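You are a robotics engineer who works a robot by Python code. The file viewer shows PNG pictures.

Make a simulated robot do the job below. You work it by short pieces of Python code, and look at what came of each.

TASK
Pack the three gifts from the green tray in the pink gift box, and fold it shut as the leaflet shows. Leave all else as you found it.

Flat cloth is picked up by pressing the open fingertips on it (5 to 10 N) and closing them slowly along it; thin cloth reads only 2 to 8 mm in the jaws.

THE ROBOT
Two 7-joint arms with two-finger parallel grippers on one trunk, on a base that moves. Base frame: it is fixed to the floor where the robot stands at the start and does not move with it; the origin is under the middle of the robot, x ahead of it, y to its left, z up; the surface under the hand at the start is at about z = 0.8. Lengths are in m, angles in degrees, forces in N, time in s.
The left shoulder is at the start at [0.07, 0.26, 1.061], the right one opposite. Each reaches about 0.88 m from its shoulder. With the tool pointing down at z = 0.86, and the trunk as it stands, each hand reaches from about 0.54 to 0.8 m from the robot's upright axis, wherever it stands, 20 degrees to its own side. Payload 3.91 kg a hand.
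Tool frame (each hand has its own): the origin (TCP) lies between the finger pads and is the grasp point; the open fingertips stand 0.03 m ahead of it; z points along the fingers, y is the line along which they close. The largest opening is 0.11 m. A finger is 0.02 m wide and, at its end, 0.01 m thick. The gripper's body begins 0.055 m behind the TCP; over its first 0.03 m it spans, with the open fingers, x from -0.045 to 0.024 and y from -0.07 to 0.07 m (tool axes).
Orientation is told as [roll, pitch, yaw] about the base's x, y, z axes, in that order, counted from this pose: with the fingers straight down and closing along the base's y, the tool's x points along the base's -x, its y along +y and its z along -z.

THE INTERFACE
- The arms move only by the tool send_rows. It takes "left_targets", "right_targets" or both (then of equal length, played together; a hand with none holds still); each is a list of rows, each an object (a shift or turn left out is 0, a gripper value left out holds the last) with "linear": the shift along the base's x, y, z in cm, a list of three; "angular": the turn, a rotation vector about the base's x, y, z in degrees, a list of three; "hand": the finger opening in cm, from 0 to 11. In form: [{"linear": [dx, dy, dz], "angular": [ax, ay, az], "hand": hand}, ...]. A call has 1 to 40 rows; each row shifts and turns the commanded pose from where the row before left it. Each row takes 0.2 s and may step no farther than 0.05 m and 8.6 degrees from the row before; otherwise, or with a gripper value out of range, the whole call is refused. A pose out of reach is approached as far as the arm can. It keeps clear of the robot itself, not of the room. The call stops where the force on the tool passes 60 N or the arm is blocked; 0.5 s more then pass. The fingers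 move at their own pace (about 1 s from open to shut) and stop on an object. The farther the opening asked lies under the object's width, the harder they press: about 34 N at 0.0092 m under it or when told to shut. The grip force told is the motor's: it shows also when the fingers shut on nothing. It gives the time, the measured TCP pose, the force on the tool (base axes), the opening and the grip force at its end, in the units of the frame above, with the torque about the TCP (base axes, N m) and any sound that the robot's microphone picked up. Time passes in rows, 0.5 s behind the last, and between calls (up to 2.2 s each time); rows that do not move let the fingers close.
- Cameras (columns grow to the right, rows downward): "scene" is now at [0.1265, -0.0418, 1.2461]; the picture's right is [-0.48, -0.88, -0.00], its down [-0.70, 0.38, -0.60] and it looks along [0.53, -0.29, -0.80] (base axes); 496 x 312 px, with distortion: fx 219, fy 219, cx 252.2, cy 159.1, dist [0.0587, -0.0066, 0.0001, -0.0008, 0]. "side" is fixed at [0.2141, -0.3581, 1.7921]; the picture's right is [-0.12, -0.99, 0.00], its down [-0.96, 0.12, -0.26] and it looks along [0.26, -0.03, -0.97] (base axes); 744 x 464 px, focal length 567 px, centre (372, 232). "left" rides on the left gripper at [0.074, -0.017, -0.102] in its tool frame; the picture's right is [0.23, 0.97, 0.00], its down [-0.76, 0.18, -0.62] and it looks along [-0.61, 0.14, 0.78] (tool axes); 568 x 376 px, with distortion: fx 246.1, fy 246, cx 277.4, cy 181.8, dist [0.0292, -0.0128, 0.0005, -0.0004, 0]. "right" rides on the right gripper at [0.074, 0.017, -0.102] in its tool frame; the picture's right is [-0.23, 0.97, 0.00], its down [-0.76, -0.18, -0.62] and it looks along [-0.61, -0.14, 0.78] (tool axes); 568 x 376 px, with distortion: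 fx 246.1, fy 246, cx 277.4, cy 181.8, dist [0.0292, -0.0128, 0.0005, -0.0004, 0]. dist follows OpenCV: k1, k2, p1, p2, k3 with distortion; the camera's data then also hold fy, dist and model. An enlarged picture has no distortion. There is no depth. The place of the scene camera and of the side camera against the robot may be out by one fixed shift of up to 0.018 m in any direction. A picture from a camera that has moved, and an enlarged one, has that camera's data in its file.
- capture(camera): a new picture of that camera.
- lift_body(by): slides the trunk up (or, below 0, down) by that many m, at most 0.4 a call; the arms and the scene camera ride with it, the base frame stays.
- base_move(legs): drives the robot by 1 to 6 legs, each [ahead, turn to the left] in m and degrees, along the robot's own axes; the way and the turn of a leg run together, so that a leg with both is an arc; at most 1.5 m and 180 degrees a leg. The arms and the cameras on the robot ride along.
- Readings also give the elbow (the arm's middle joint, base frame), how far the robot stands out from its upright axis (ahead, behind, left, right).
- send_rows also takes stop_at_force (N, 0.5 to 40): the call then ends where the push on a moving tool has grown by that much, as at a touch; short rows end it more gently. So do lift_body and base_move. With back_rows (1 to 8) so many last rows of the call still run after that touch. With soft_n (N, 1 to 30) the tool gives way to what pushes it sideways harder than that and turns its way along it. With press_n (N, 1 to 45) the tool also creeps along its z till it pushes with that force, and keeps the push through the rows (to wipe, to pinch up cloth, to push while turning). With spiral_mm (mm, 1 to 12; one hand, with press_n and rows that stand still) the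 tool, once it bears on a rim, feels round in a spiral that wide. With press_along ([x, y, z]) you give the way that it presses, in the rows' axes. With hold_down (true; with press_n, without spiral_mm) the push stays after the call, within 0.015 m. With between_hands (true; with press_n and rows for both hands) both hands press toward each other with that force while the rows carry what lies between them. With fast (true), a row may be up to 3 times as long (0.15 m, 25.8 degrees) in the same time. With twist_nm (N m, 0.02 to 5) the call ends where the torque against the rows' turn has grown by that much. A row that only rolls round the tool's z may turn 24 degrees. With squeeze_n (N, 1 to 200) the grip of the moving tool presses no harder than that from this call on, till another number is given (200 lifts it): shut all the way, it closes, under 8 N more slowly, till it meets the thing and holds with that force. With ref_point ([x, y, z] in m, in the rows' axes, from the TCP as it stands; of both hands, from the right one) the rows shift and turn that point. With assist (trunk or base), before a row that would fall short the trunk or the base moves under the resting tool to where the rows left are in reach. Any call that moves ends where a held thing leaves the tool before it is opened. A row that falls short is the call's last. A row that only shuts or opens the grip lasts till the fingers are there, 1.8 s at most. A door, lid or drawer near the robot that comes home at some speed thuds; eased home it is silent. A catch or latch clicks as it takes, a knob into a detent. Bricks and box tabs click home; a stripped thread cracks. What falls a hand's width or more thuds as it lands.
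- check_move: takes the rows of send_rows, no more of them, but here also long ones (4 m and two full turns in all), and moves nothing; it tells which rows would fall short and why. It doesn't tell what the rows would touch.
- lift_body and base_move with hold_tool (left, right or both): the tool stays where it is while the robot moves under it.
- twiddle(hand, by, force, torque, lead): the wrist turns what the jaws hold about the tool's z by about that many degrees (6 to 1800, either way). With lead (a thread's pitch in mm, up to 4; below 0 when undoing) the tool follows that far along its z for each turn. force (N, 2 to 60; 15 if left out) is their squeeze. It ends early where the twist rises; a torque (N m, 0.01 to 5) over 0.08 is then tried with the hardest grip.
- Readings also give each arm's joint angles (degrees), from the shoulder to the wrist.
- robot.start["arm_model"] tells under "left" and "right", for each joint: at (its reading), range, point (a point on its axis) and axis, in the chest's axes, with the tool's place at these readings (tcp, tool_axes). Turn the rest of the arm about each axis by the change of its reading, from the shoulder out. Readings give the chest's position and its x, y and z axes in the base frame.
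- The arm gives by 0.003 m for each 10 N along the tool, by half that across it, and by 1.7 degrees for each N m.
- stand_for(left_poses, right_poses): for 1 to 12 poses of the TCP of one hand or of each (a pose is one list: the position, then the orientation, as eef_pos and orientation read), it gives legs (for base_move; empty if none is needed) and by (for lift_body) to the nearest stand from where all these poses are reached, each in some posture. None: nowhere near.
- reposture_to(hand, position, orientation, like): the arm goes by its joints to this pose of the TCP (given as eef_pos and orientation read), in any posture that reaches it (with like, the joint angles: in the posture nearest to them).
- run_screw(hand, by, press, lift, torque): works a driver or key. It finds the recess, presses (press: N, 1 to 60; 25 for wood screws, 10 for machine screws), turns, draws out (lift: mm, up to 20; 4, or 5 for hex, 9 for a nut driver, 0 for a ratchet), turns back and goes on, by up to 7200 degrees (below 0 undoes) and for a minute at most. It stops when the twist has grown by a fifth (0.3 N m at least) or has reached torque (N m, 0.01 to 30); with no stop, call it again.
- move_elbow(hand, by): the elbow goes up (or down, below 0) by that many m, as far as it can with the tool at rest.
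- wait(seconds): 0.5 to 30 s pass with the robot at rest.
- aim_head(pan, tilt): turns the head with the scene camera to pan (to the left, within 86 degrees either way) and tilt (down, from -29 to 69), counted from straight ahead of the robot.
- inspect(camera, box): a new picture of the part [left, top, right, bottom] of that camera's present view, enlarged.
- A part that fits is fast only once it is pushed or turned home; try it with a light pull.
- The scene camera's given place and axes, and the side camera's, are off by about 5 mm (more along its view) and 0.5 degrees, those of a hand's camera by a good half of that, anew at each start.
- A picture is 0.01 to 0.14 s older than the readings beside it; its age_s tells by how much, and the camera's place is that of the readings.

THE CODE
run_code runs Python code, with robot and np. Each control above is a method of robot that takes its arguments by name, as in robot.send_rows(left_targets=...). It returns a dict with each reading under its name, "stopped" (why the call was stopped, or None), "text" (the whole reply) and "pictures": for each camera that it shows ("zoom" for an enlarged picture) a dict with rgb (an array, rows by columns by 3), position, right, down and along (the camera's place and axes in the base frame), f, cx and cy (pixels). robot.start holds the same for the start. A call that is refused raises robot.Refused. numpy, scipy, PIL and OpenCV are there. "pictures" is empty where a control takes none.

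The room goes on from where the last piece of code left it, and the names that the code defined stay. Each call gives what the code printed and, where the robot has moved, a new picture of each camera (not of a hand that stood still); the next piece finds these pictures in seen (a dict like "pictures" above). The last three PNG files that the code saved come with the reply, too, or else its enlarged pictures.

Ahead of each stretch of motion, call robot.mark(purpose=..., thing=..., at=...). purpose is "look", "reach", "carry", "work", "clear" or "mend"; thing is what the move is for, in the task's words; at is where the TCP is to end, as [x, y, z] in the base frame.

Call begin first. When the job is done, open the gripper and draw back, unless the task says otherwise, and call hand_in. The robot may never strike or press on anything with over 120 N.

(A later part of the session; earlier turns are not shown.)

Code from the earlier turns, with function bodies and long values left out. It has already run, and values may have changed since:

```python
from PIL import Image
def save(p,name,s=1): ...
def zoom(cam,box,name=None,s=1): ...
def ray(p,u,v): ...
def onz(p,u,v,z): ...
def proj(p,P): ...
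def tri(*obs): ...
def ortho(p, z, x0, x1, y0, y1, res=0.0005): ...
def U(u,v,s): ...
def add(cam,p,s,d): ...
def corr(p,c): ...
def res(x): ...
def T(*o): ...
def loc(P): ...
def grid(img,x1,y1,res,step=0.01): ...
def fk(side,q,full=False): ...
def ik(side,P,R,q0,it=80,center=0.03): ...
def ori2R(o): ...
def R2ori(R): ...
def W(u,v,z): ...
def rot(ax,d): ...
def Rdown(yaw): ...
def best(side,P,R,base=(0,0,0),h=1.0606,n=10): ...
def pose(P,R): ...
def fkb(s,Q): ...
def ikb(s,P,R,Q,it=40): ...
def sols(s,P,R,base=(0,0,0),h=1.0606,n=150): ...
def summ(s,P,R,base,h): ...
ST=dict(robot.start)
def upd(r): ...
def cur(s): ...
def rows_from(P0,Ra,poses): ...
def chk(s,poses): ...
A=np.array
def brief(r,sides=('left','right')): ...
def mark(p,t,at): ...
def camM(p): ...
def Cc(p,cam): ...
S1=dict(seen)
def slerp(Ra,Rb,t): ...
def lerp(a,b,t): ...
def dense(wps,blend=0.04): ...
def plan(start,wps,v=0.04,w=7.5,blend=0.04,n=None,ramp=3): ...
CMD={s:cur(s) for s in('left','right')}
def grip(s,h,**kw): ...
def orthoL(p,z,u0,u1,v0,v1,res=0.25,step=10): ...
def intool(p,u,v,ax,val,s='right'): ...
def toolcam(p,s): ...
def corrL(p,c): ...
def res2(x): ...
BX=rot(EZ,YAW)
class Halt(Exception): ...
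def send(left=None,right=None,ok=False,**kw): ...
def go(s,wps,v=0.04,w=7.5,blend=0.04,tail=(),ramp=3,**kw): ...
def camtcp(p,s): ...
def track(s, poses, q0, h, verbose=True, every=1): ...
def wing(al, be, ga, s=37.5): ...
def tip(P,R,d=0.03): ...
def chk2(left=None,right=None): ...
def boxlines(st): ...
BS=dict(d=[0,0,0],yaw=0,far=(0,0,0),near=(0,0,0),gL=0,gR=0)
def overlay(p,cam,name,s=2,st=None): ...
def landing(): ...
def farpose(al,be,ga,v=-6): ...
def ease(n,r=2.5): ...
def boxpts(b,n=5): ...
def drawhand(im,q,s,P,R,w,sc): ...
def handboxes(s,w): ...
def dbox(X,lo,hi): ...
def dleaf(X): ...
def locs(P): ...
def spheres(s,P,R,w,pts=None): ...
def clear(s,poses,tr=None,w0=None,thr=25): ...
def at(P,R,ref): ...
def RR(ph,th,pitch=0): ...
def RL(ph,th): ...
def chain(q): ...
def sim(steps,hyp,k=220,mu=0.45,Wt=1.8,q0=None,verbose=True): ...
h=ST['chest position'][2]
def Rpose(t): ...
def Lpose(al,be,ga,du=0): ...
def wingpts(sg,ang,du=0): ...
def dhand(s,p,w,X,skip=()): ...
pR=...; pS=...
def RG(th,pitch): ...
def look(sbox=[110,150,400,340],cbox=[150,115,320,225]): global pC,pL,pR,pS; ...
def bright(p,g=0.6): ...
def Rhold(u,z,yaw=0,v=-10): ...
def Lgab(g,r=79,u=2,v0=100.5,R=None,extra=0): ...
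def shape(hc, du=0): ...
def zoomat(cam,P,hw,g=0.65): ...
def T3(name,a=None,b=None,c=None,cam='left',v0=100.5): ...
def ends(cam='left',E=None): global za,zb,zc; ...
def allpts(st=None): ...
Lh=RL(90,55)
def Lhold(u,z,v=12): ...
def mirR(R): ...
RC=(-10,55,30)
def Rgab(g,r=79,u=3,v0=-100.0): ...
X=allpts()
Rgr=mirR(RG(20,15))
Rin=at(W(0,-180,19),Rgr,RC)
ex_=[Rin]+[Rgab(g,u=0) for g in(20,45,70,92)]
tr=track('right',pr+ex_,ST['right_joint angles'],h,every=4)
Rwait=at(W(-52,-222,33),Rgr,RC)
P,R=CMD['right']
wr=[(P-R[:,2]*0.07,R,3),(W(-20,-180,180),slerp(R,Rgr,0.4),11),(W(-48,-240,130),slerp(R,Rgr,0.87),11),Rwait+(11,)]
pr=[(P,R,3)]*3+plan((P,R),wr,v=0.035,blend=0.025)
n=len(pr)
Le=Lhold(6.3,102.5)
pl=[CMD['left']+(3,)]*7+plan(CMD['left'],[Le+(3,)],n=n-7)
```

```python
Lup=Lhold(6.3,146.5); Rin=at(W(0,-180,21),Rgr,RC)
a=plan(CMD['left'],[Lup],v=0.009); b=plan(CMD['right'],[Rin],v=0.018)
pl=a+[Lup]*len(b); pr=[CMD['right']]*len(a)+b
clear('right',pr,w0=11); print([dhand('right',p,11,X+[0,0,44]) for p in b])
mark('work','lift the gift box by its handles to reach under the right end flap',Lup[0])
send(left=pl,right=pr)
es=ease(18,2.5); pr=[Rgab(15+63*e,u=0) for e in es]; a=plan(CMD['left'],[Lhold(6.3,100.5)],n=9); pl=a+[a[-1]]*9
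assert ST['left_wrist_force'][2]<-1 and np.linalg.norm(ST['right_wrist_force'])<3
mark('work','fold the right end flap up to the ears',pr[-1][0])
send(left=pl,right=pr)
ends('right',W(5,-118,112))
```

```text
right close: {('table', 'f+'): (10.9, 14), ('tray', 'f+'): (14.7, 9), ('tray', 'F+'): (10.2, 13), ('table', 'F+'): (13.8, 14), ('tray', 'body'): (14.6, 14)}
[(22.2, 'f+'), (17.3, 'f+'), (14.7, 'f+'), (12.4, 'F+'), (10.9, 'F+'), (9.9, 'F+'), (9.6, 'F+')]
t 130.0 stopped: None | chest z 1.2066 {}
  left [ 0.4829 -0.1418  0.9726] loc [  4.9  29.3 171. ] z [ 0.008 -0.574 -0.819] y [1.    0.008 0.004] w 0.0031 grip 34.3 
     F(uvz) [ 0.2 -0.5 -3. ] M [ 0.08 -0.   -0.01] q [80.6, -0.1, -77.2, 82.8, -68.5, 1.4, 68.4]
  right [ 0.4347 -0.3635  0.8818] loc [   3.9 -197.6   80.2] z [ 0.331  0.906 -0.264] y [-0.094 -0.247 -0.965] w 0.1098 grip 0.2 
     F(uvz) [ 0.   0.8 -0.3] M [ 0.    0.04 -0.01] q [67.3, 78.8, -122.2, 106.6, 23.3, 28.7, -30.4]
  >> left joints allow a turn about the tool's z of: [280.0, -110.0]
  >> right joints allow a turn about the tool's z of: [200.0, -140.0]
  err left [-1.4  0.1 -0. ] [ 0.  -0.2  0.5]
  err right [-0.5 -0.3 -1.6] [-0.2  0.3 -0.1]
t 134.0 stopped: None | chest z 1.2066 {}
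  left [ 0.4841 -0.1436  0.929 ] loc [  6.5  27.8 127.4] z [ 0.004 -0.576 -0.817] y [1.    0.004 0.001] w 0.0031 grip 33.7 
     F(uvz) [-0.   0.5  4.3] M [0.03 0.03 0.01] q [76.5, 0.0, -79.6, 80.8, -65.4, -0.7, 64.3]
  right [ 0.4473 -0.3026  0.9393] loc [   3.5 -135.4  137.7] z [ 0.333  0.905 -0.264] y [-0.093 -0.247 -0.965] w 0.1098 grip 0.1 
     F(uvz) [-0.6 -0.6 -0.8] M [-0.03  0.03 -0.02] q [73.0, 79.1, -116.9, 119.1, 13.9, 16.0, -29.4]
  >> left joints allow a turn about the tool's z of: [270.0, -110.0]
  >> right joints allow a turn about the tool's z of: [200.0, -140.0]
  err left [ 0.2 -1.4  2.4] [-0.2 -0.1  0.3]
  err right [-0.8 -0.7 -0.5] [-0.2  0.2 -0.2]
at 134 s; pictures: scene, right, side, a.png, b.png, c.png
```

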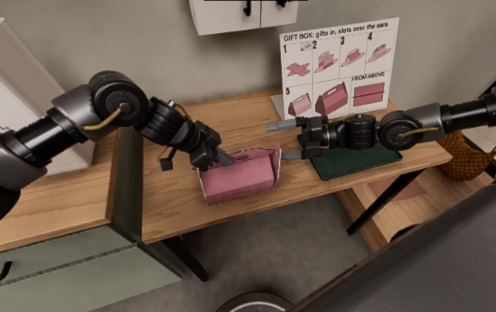

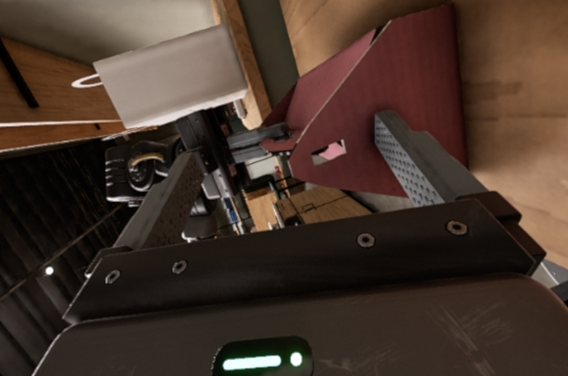

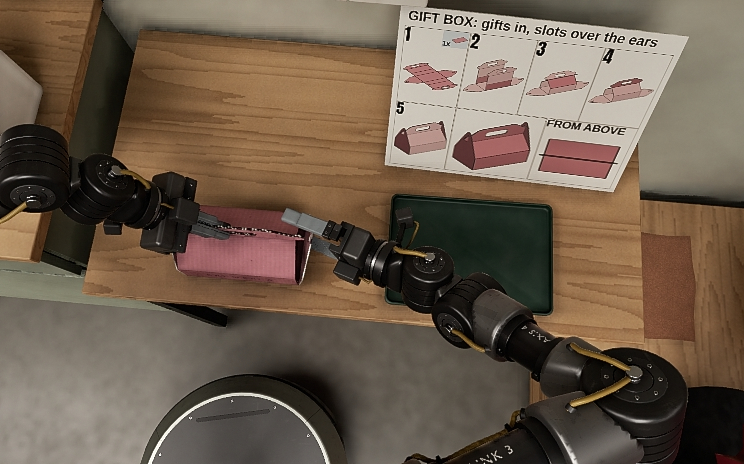

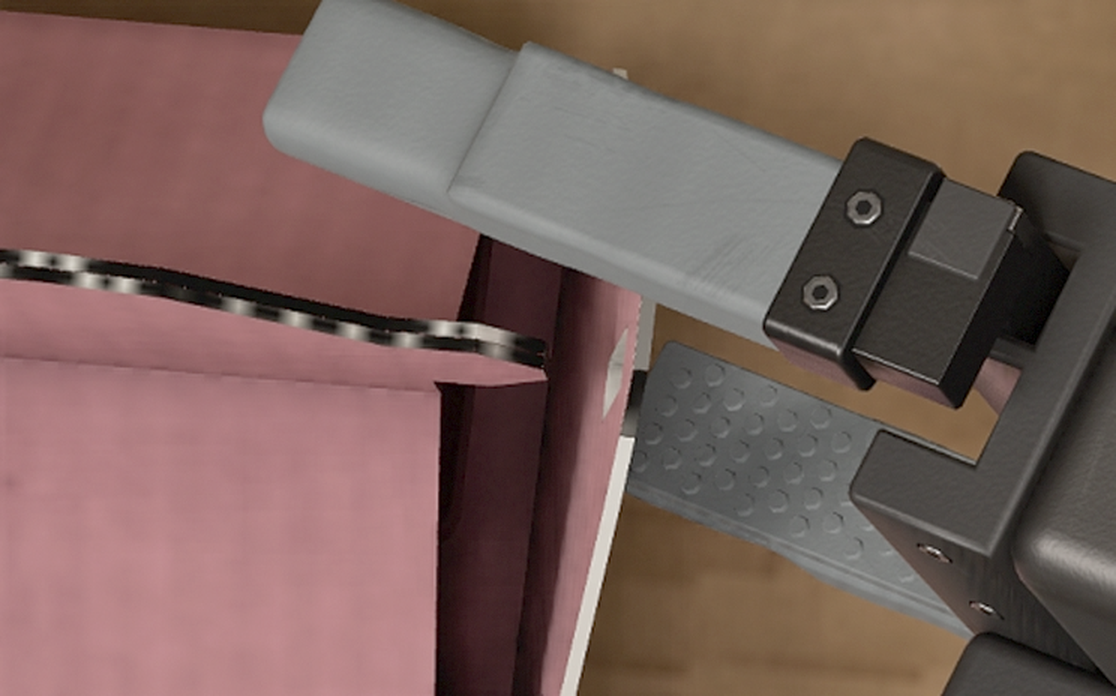

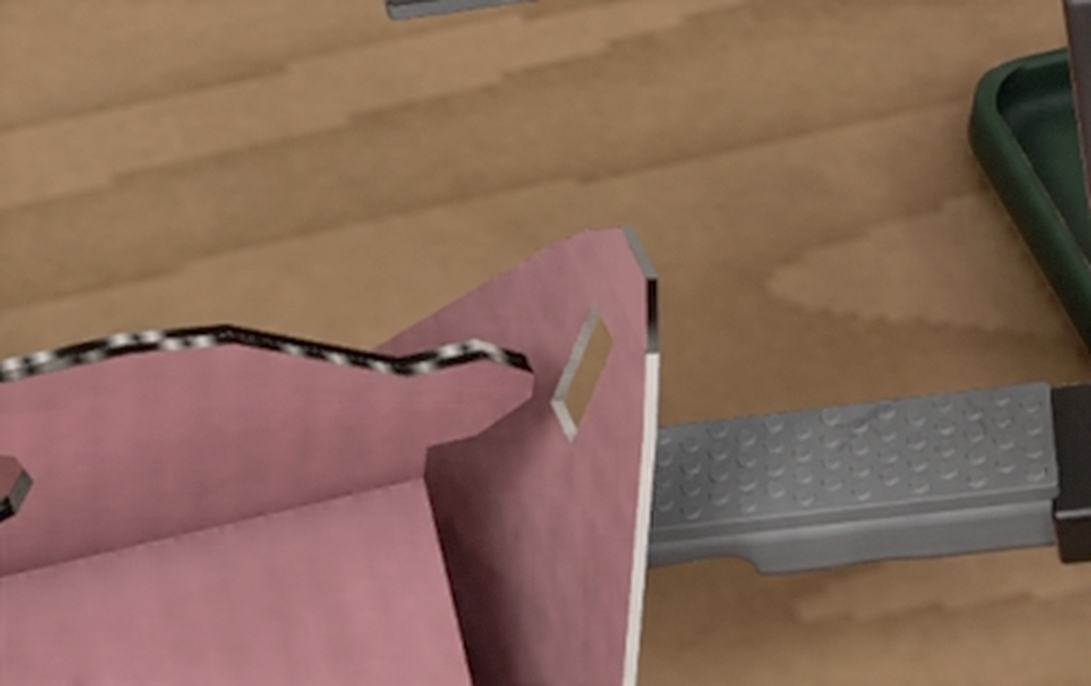

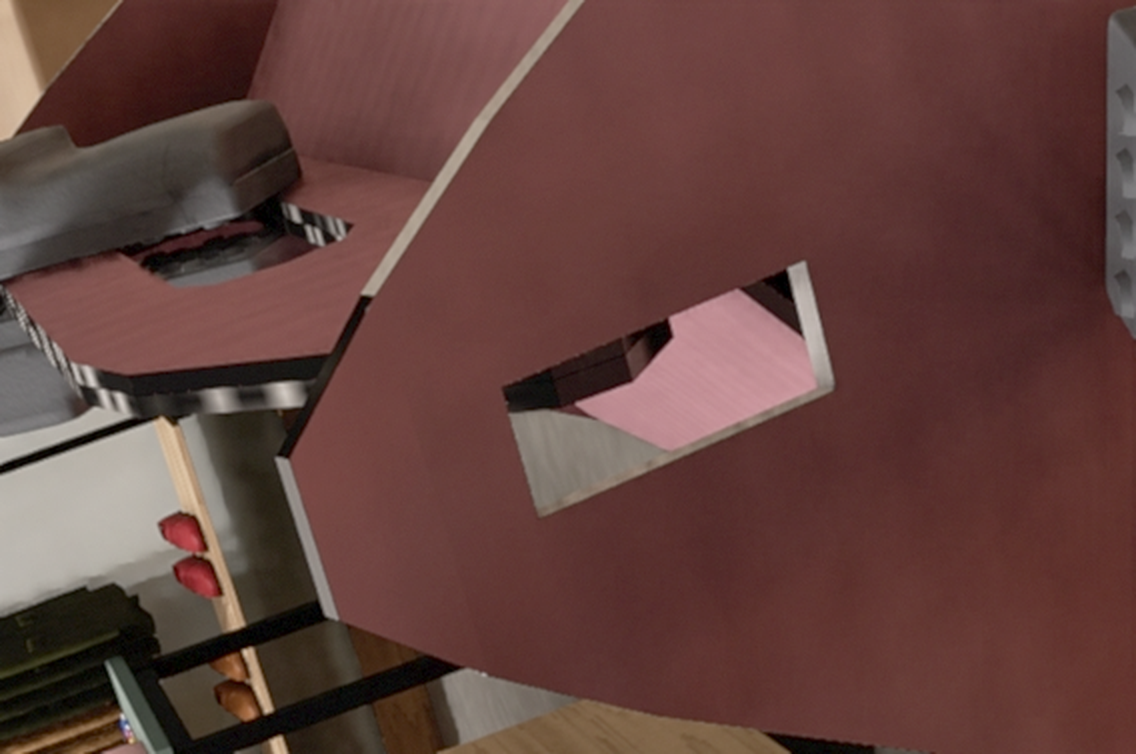

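```python
a=T3('slot bottom near inner',(603,418),(571,441),(817,389),'right',-100.5)
b=T3('ear tip top near',(543,368),(533,373),(557,406),'right',-100.5)
c=T3('gable tip near outer',(648,370),(657,279),(335,619),'right',-100.5)
print('ear u',b[0]+1.8,'slot u',a[0]+4.1,c[0]+5)
if abs(b[0]+1.8-c[0]-5)<1.8 and abs(b[2]-112)<2.5:
    gs=np.linspace(78,94,11)[1:]
    mark('work','push the right slot over the ears',Rgab(90,u=0)[0])
    send(right=[Rgab(g,u=0) for g in gs],stop_at_force=6,ok=True)
    ends('right',W(5,-108,112))
```

```text
slot bottom near inner [   0.2 -120.7   97.9] r 99.7 ang 78.3 [0.5 0.4 0.4]
ear tip top near [   2.9 -114.4  112.5] r 113.1 ang 82.9 [0.3 0.3 0.2]
gable tip near outer [  -1.  -130.1  132.5] r 135.5 ang 77.4 [0.7 0.7 0.5]
ear u 4.7 slot u 4.3 4.0
t 136.8 stopped: stopped in row 10 (right hand): the force on the tool changed by as much as was asked; the commanded pose now lies on the row's line, as far along as the tool got | chest z 1.2066 {'heard': 'click, click'}
  right [ 0.4523 -0.2839  0.94  ] loc [   4.5 -116.1  138.4] z [ 0.332  0.905 -0.266] y [-0.093 -0.249 -0.964] w 0.1097 grip 0.0 
     F(uvz) [ 0.6 -0.5  0.4] M [-0.06 -0.04 -0.03] q [72.5, 77.1, -116.1, 120.6, 13.9, 12.4, -29.3]
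  >> right joints allow a turn about the tool's z of: [200.0, -140.0]
  >> heard: click, click
  >> stopped in row 10 (right hand): the force on the tool changed by as much as was asked; the commanded pose now lies on the row's line, as far along as the tool got
  err right [ 0.2 -3.3 -1.6] [-0.3  0.2 -0.2]
at 137 s; pictures: scene, right, side, a.png, b.png, c.png
```

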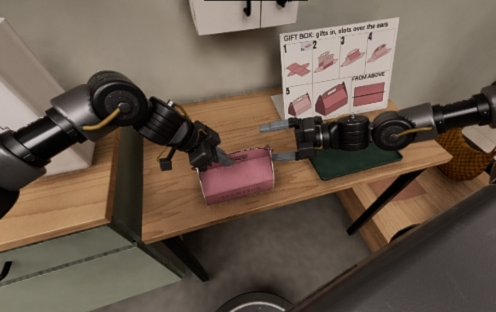

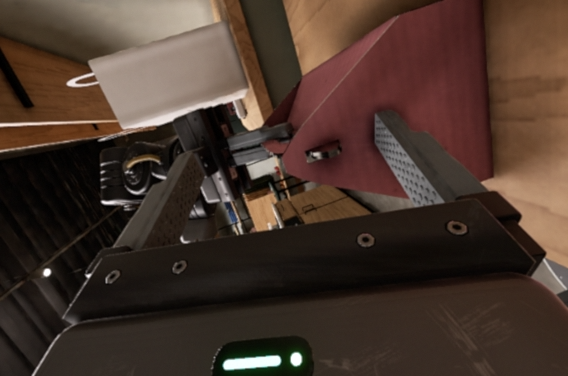

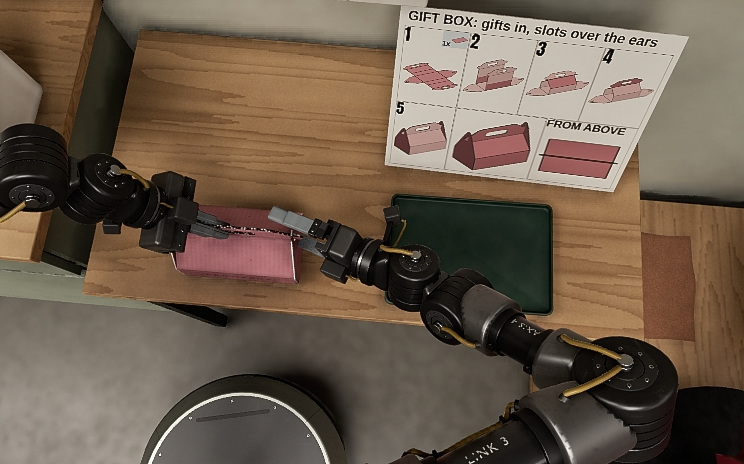

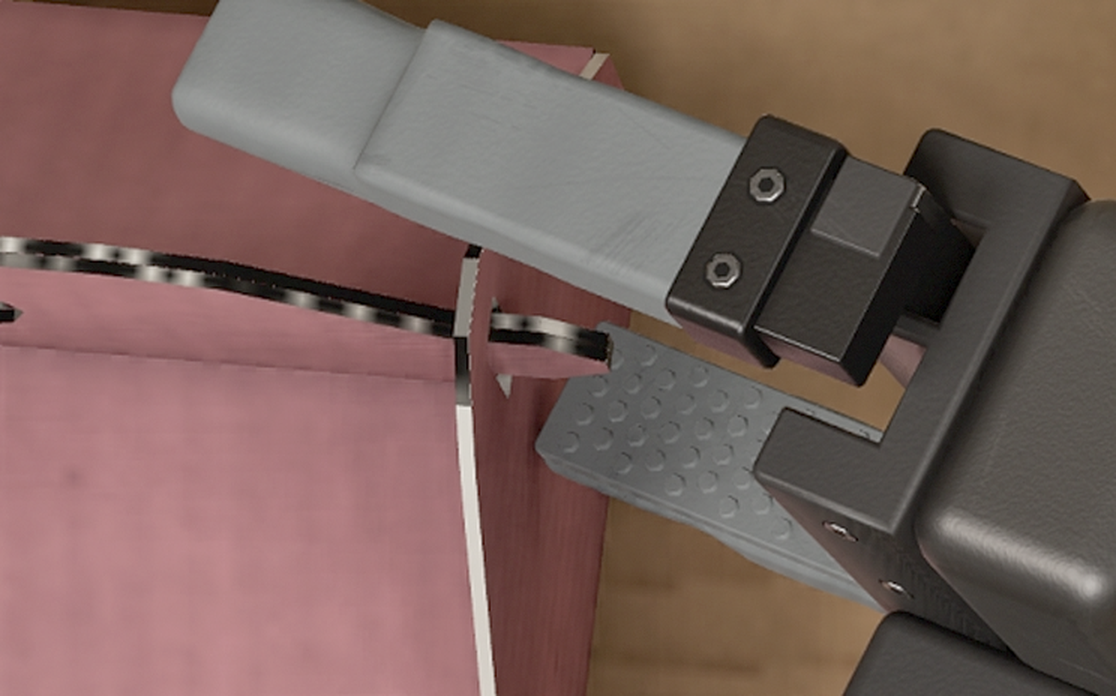

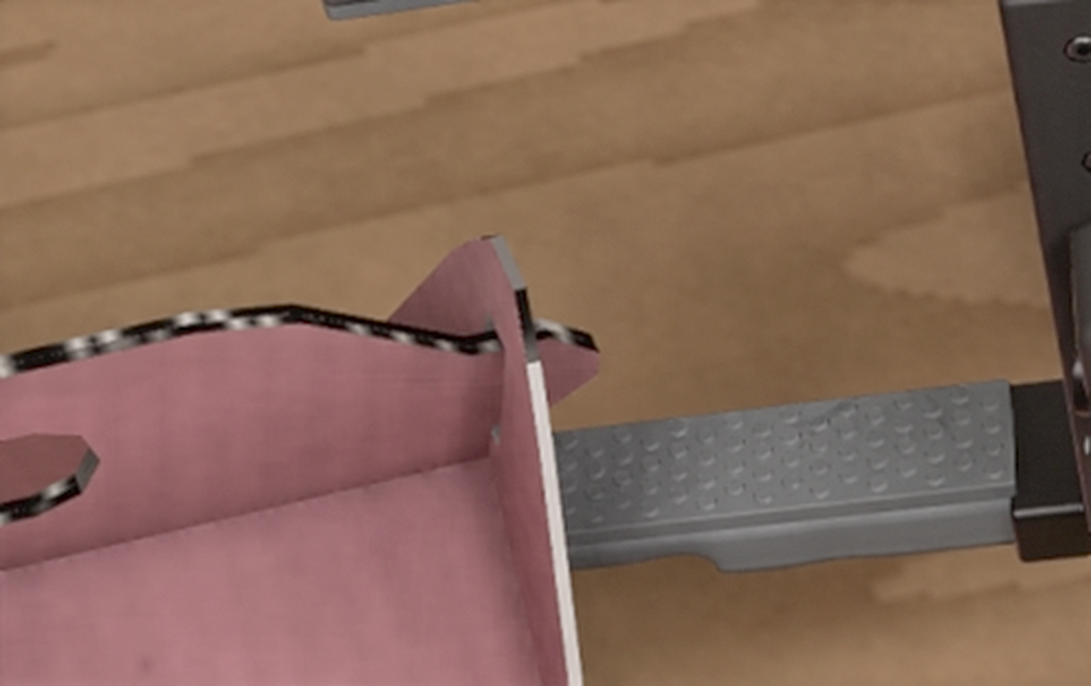

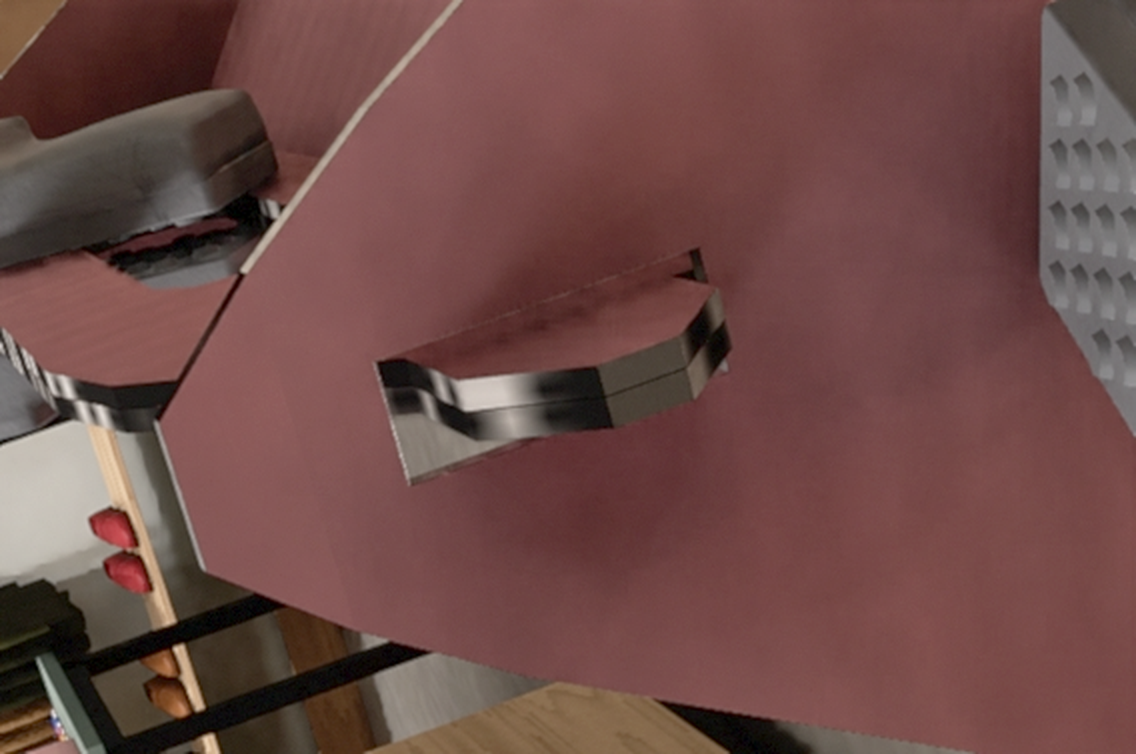

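```python
P,R=CMD['right']; pr=plan((P,R),[(P-R[:,2]*0.06-[0,0,0.008],R),(P-R[:,2]*0.13+[0,0,0.04],R)],v=0.02,blend=0.02,n=12)
L0=Lhold(6.3,102.5); pl=[L0,L0+(5,),L0+(5,),L0+(5,)]+plan(L0,[(L0[0]-Lh[:,2]*0.16,Lh,11)],n=8)
if chk2(pl,pr):
    mark('clear','gift box',pl[-1][0])
    send(left=pl,right=pr)
look(); save(bright(pC,0.75),'a.png',2.3); save(bright(pS,0.75),'b.png',1.5)
a=S1['side']['rgb'].astype(float); b=robot.capture(camera='side')['pictures']['side']['rgb'].astype(float)
Image.fromarray(np.uint8((a+b)/2)).resize((1116,696),Image.LANCZOS).save('c.png')
```

```text
every row is in reach
t 139.6 stopped: None | chest z 1.2068 {}
  left [ 0.5031 -0.0519  1.0626] loc [  6.  121.4 261. ] z [ 0.005 -0.575 -0.818] y [1.    0.006 0.001] w 0.1102 grip 0.1 
     F(uvz) [ 0.3  0.1 -0.1] M [-0.01 -0.01  0.04] q [92.5, 12.8, -77.6, 92.4, -69.3, 14.9, 73.2]
  right [ 0.387  -0.3899  1.0147] loc [ -37.3 -233.3  213.1] z [ 0.334  0.904 -0.266] y [-0.094 -0.248 -0.964] w 0.1098 grip 0.1 
     F(uvz) [-0.3 -0.2  0.5] M [-0.04 -0.01  0.03] q [77.3, 100.8, -106.5, 123.5, -1.9, 31.5, -26.8]
  >> left joints allow a turn about the tool's z of: [270.0, -100.0]
  >> right joints allow a turn about the tool's z of: [200.0, -140.0]
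  err left [-0.3  0.5  2.9] [-0.1 -0.1  0.4]
  err right [1.4 0.4 0.2] [ 0.   0.  -0.1]
at 140 s; pictures: scene, right, left, side, a.png, b.png, c.png
```

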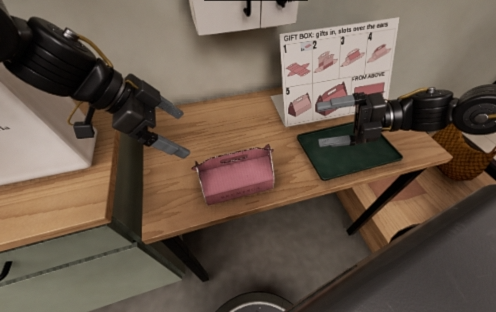

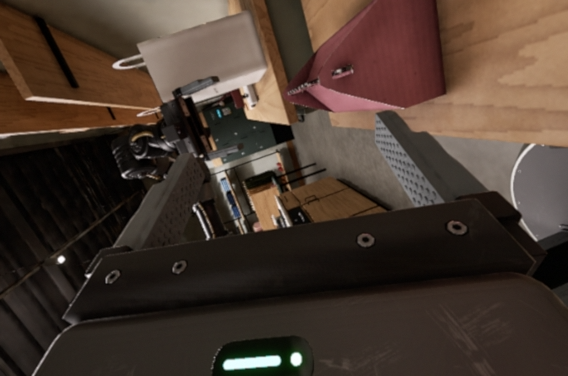

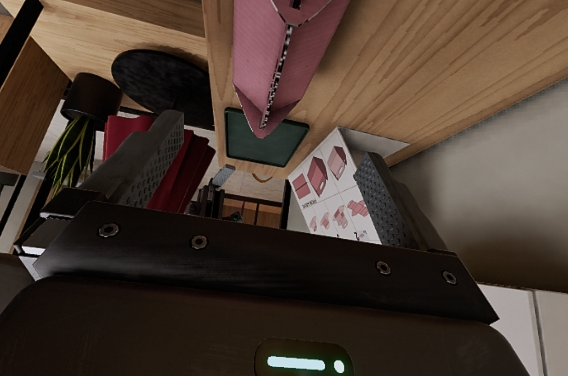

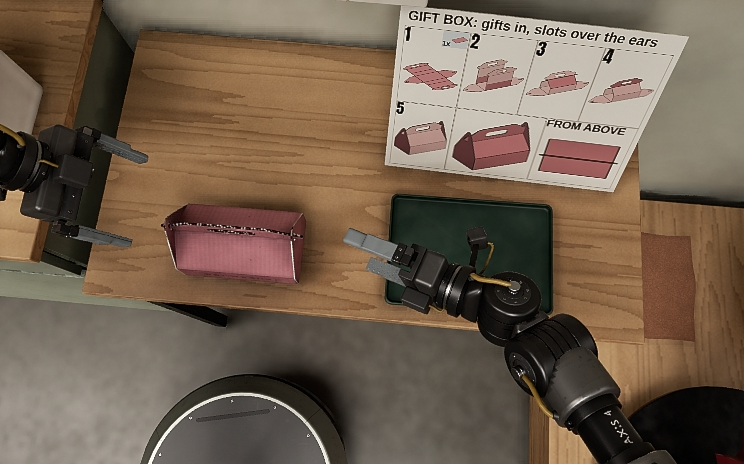

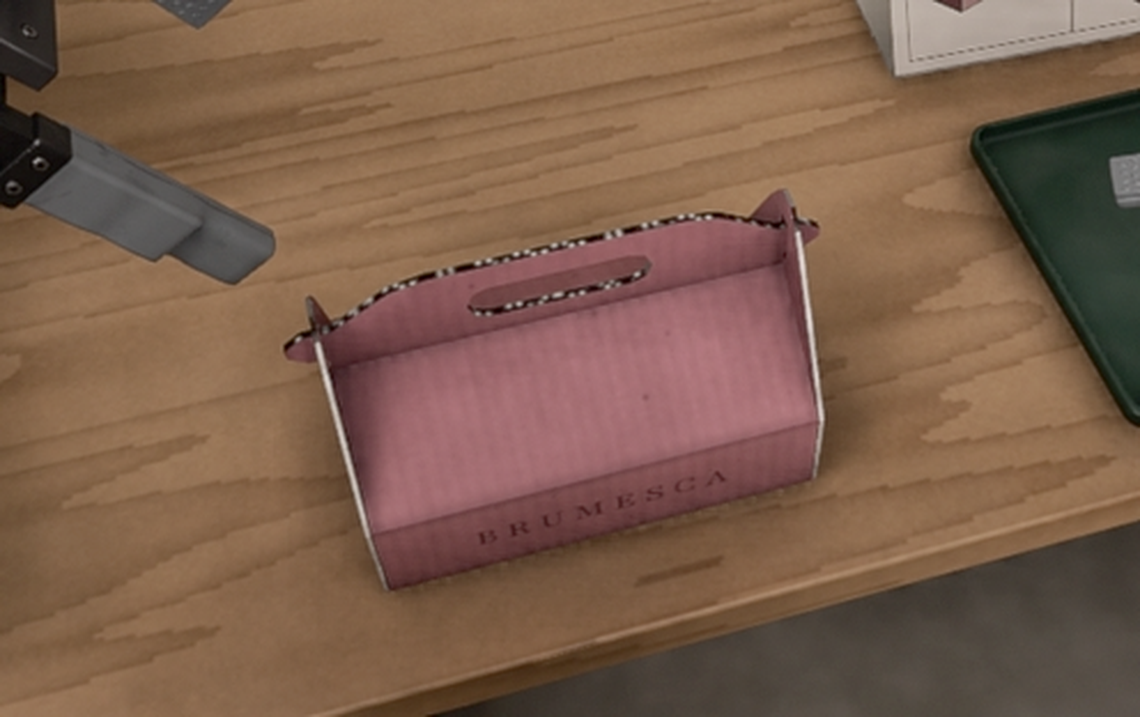

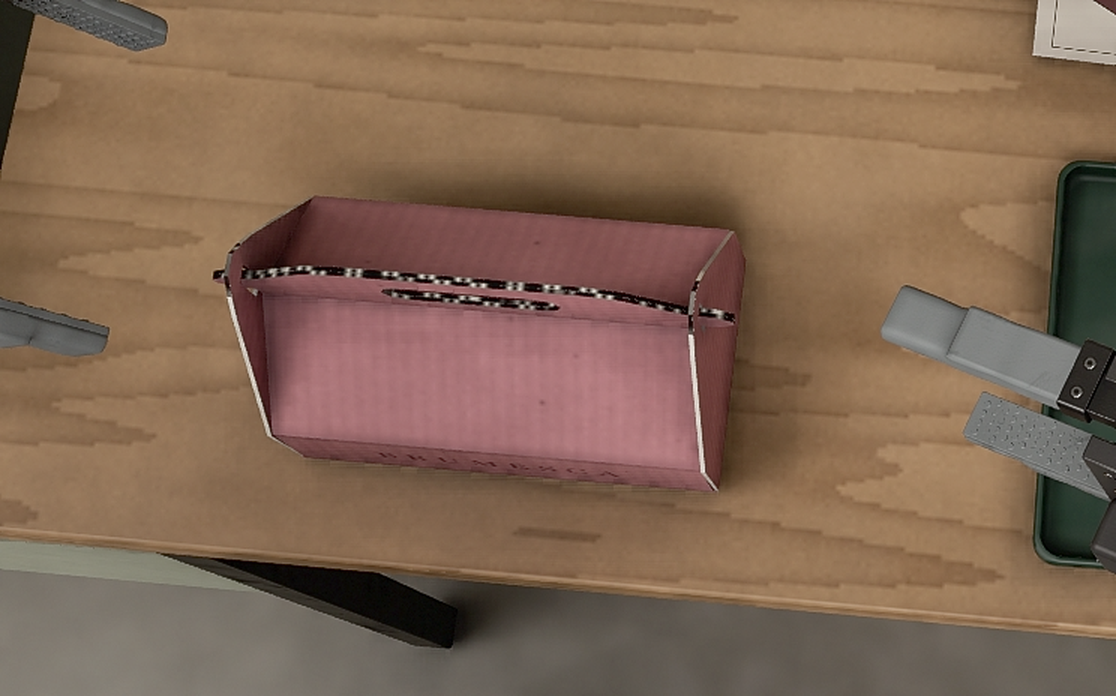

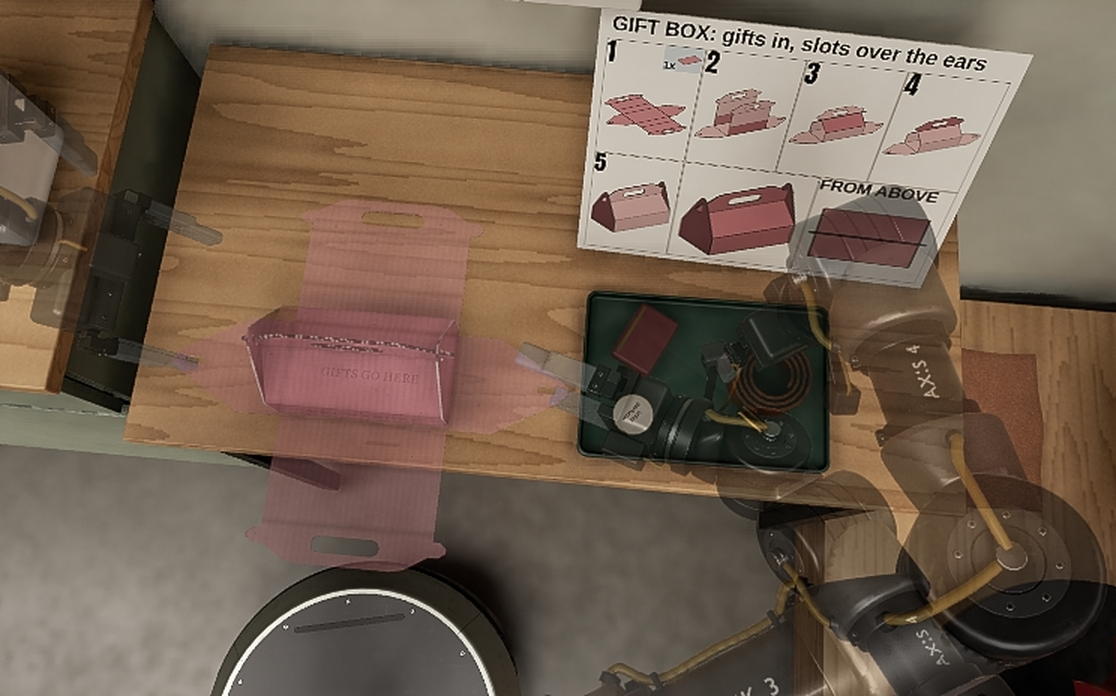

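```python
brief(robot.wait(seconds=3))
BS['gR']=90; BS['d']=[5.3,0.8,0]; BS['yaw']=0.2
look(); overlay(bright(pC,0.75),'scene','a.png',2.3)
```

```text
t 142.6 stopped: None | chest z 1.2068 {}
  left [ 0.5033 -0.0522  1.0624] loc [  6.2 121.2 260.8] z [ 0.005 -0.575 -0.818] y [1.    0.006 0.001] w 0.1102 grip 0.1 
     F(uvz) [ 0.2 -0.2  0. ] M [-0.03  0.03  0.  ] q [92.5, 12.7, -77.6, 92.3, -69.3, 14.9, 73.2]
  right [ 0.3872 -0.3898  1.0145] loc [ -37.1 -233.2  212.9] z [ 0.331  0.906 -0.266] y [-0.093 -0.249 -0.964] w 0.1098 grip 0.1 
     F(uvz) [-0.3  0.1  0.4] M [-0.03 -0.02  0.02] q [77.3, 100.8, -106.6, 123.5, -1.9, 31.5, -26.8]
  >> left_mean force: [0.13, -0.08, -0.12]
  >> right_mean force: [-0.07, 0.07, -0.03]
at 143 s; pictures: scene, side, a.png
```

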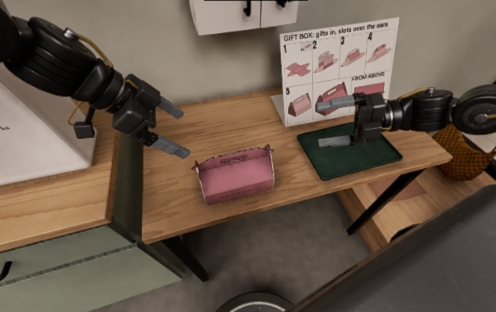

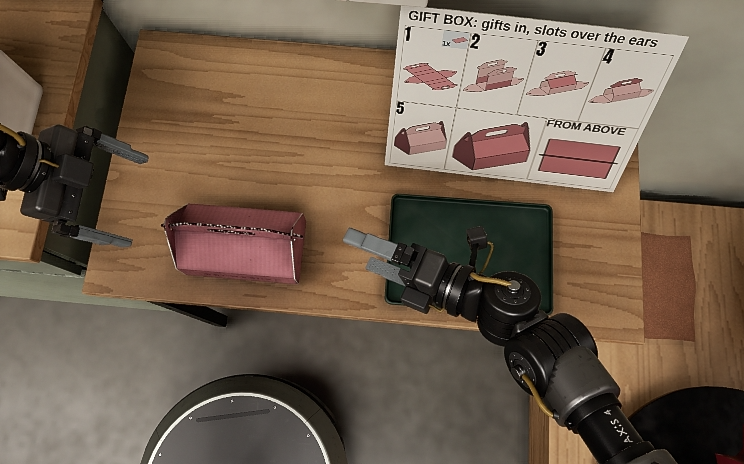

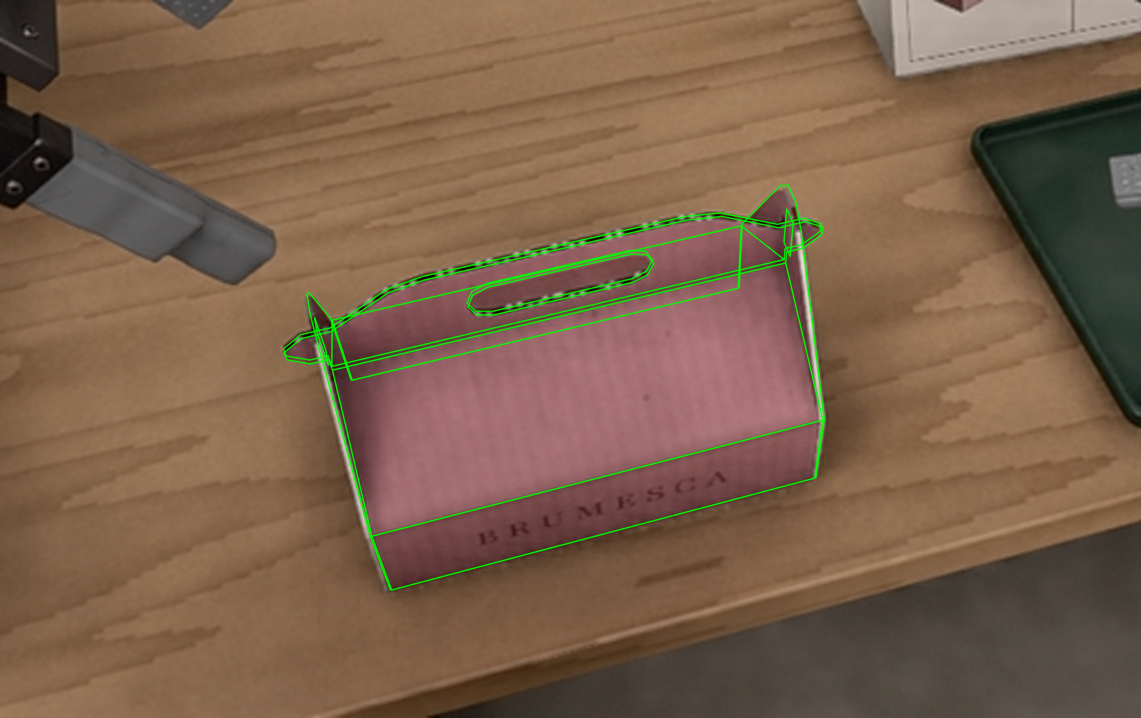

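Request:
hand_in()

```text
Handed in.
```

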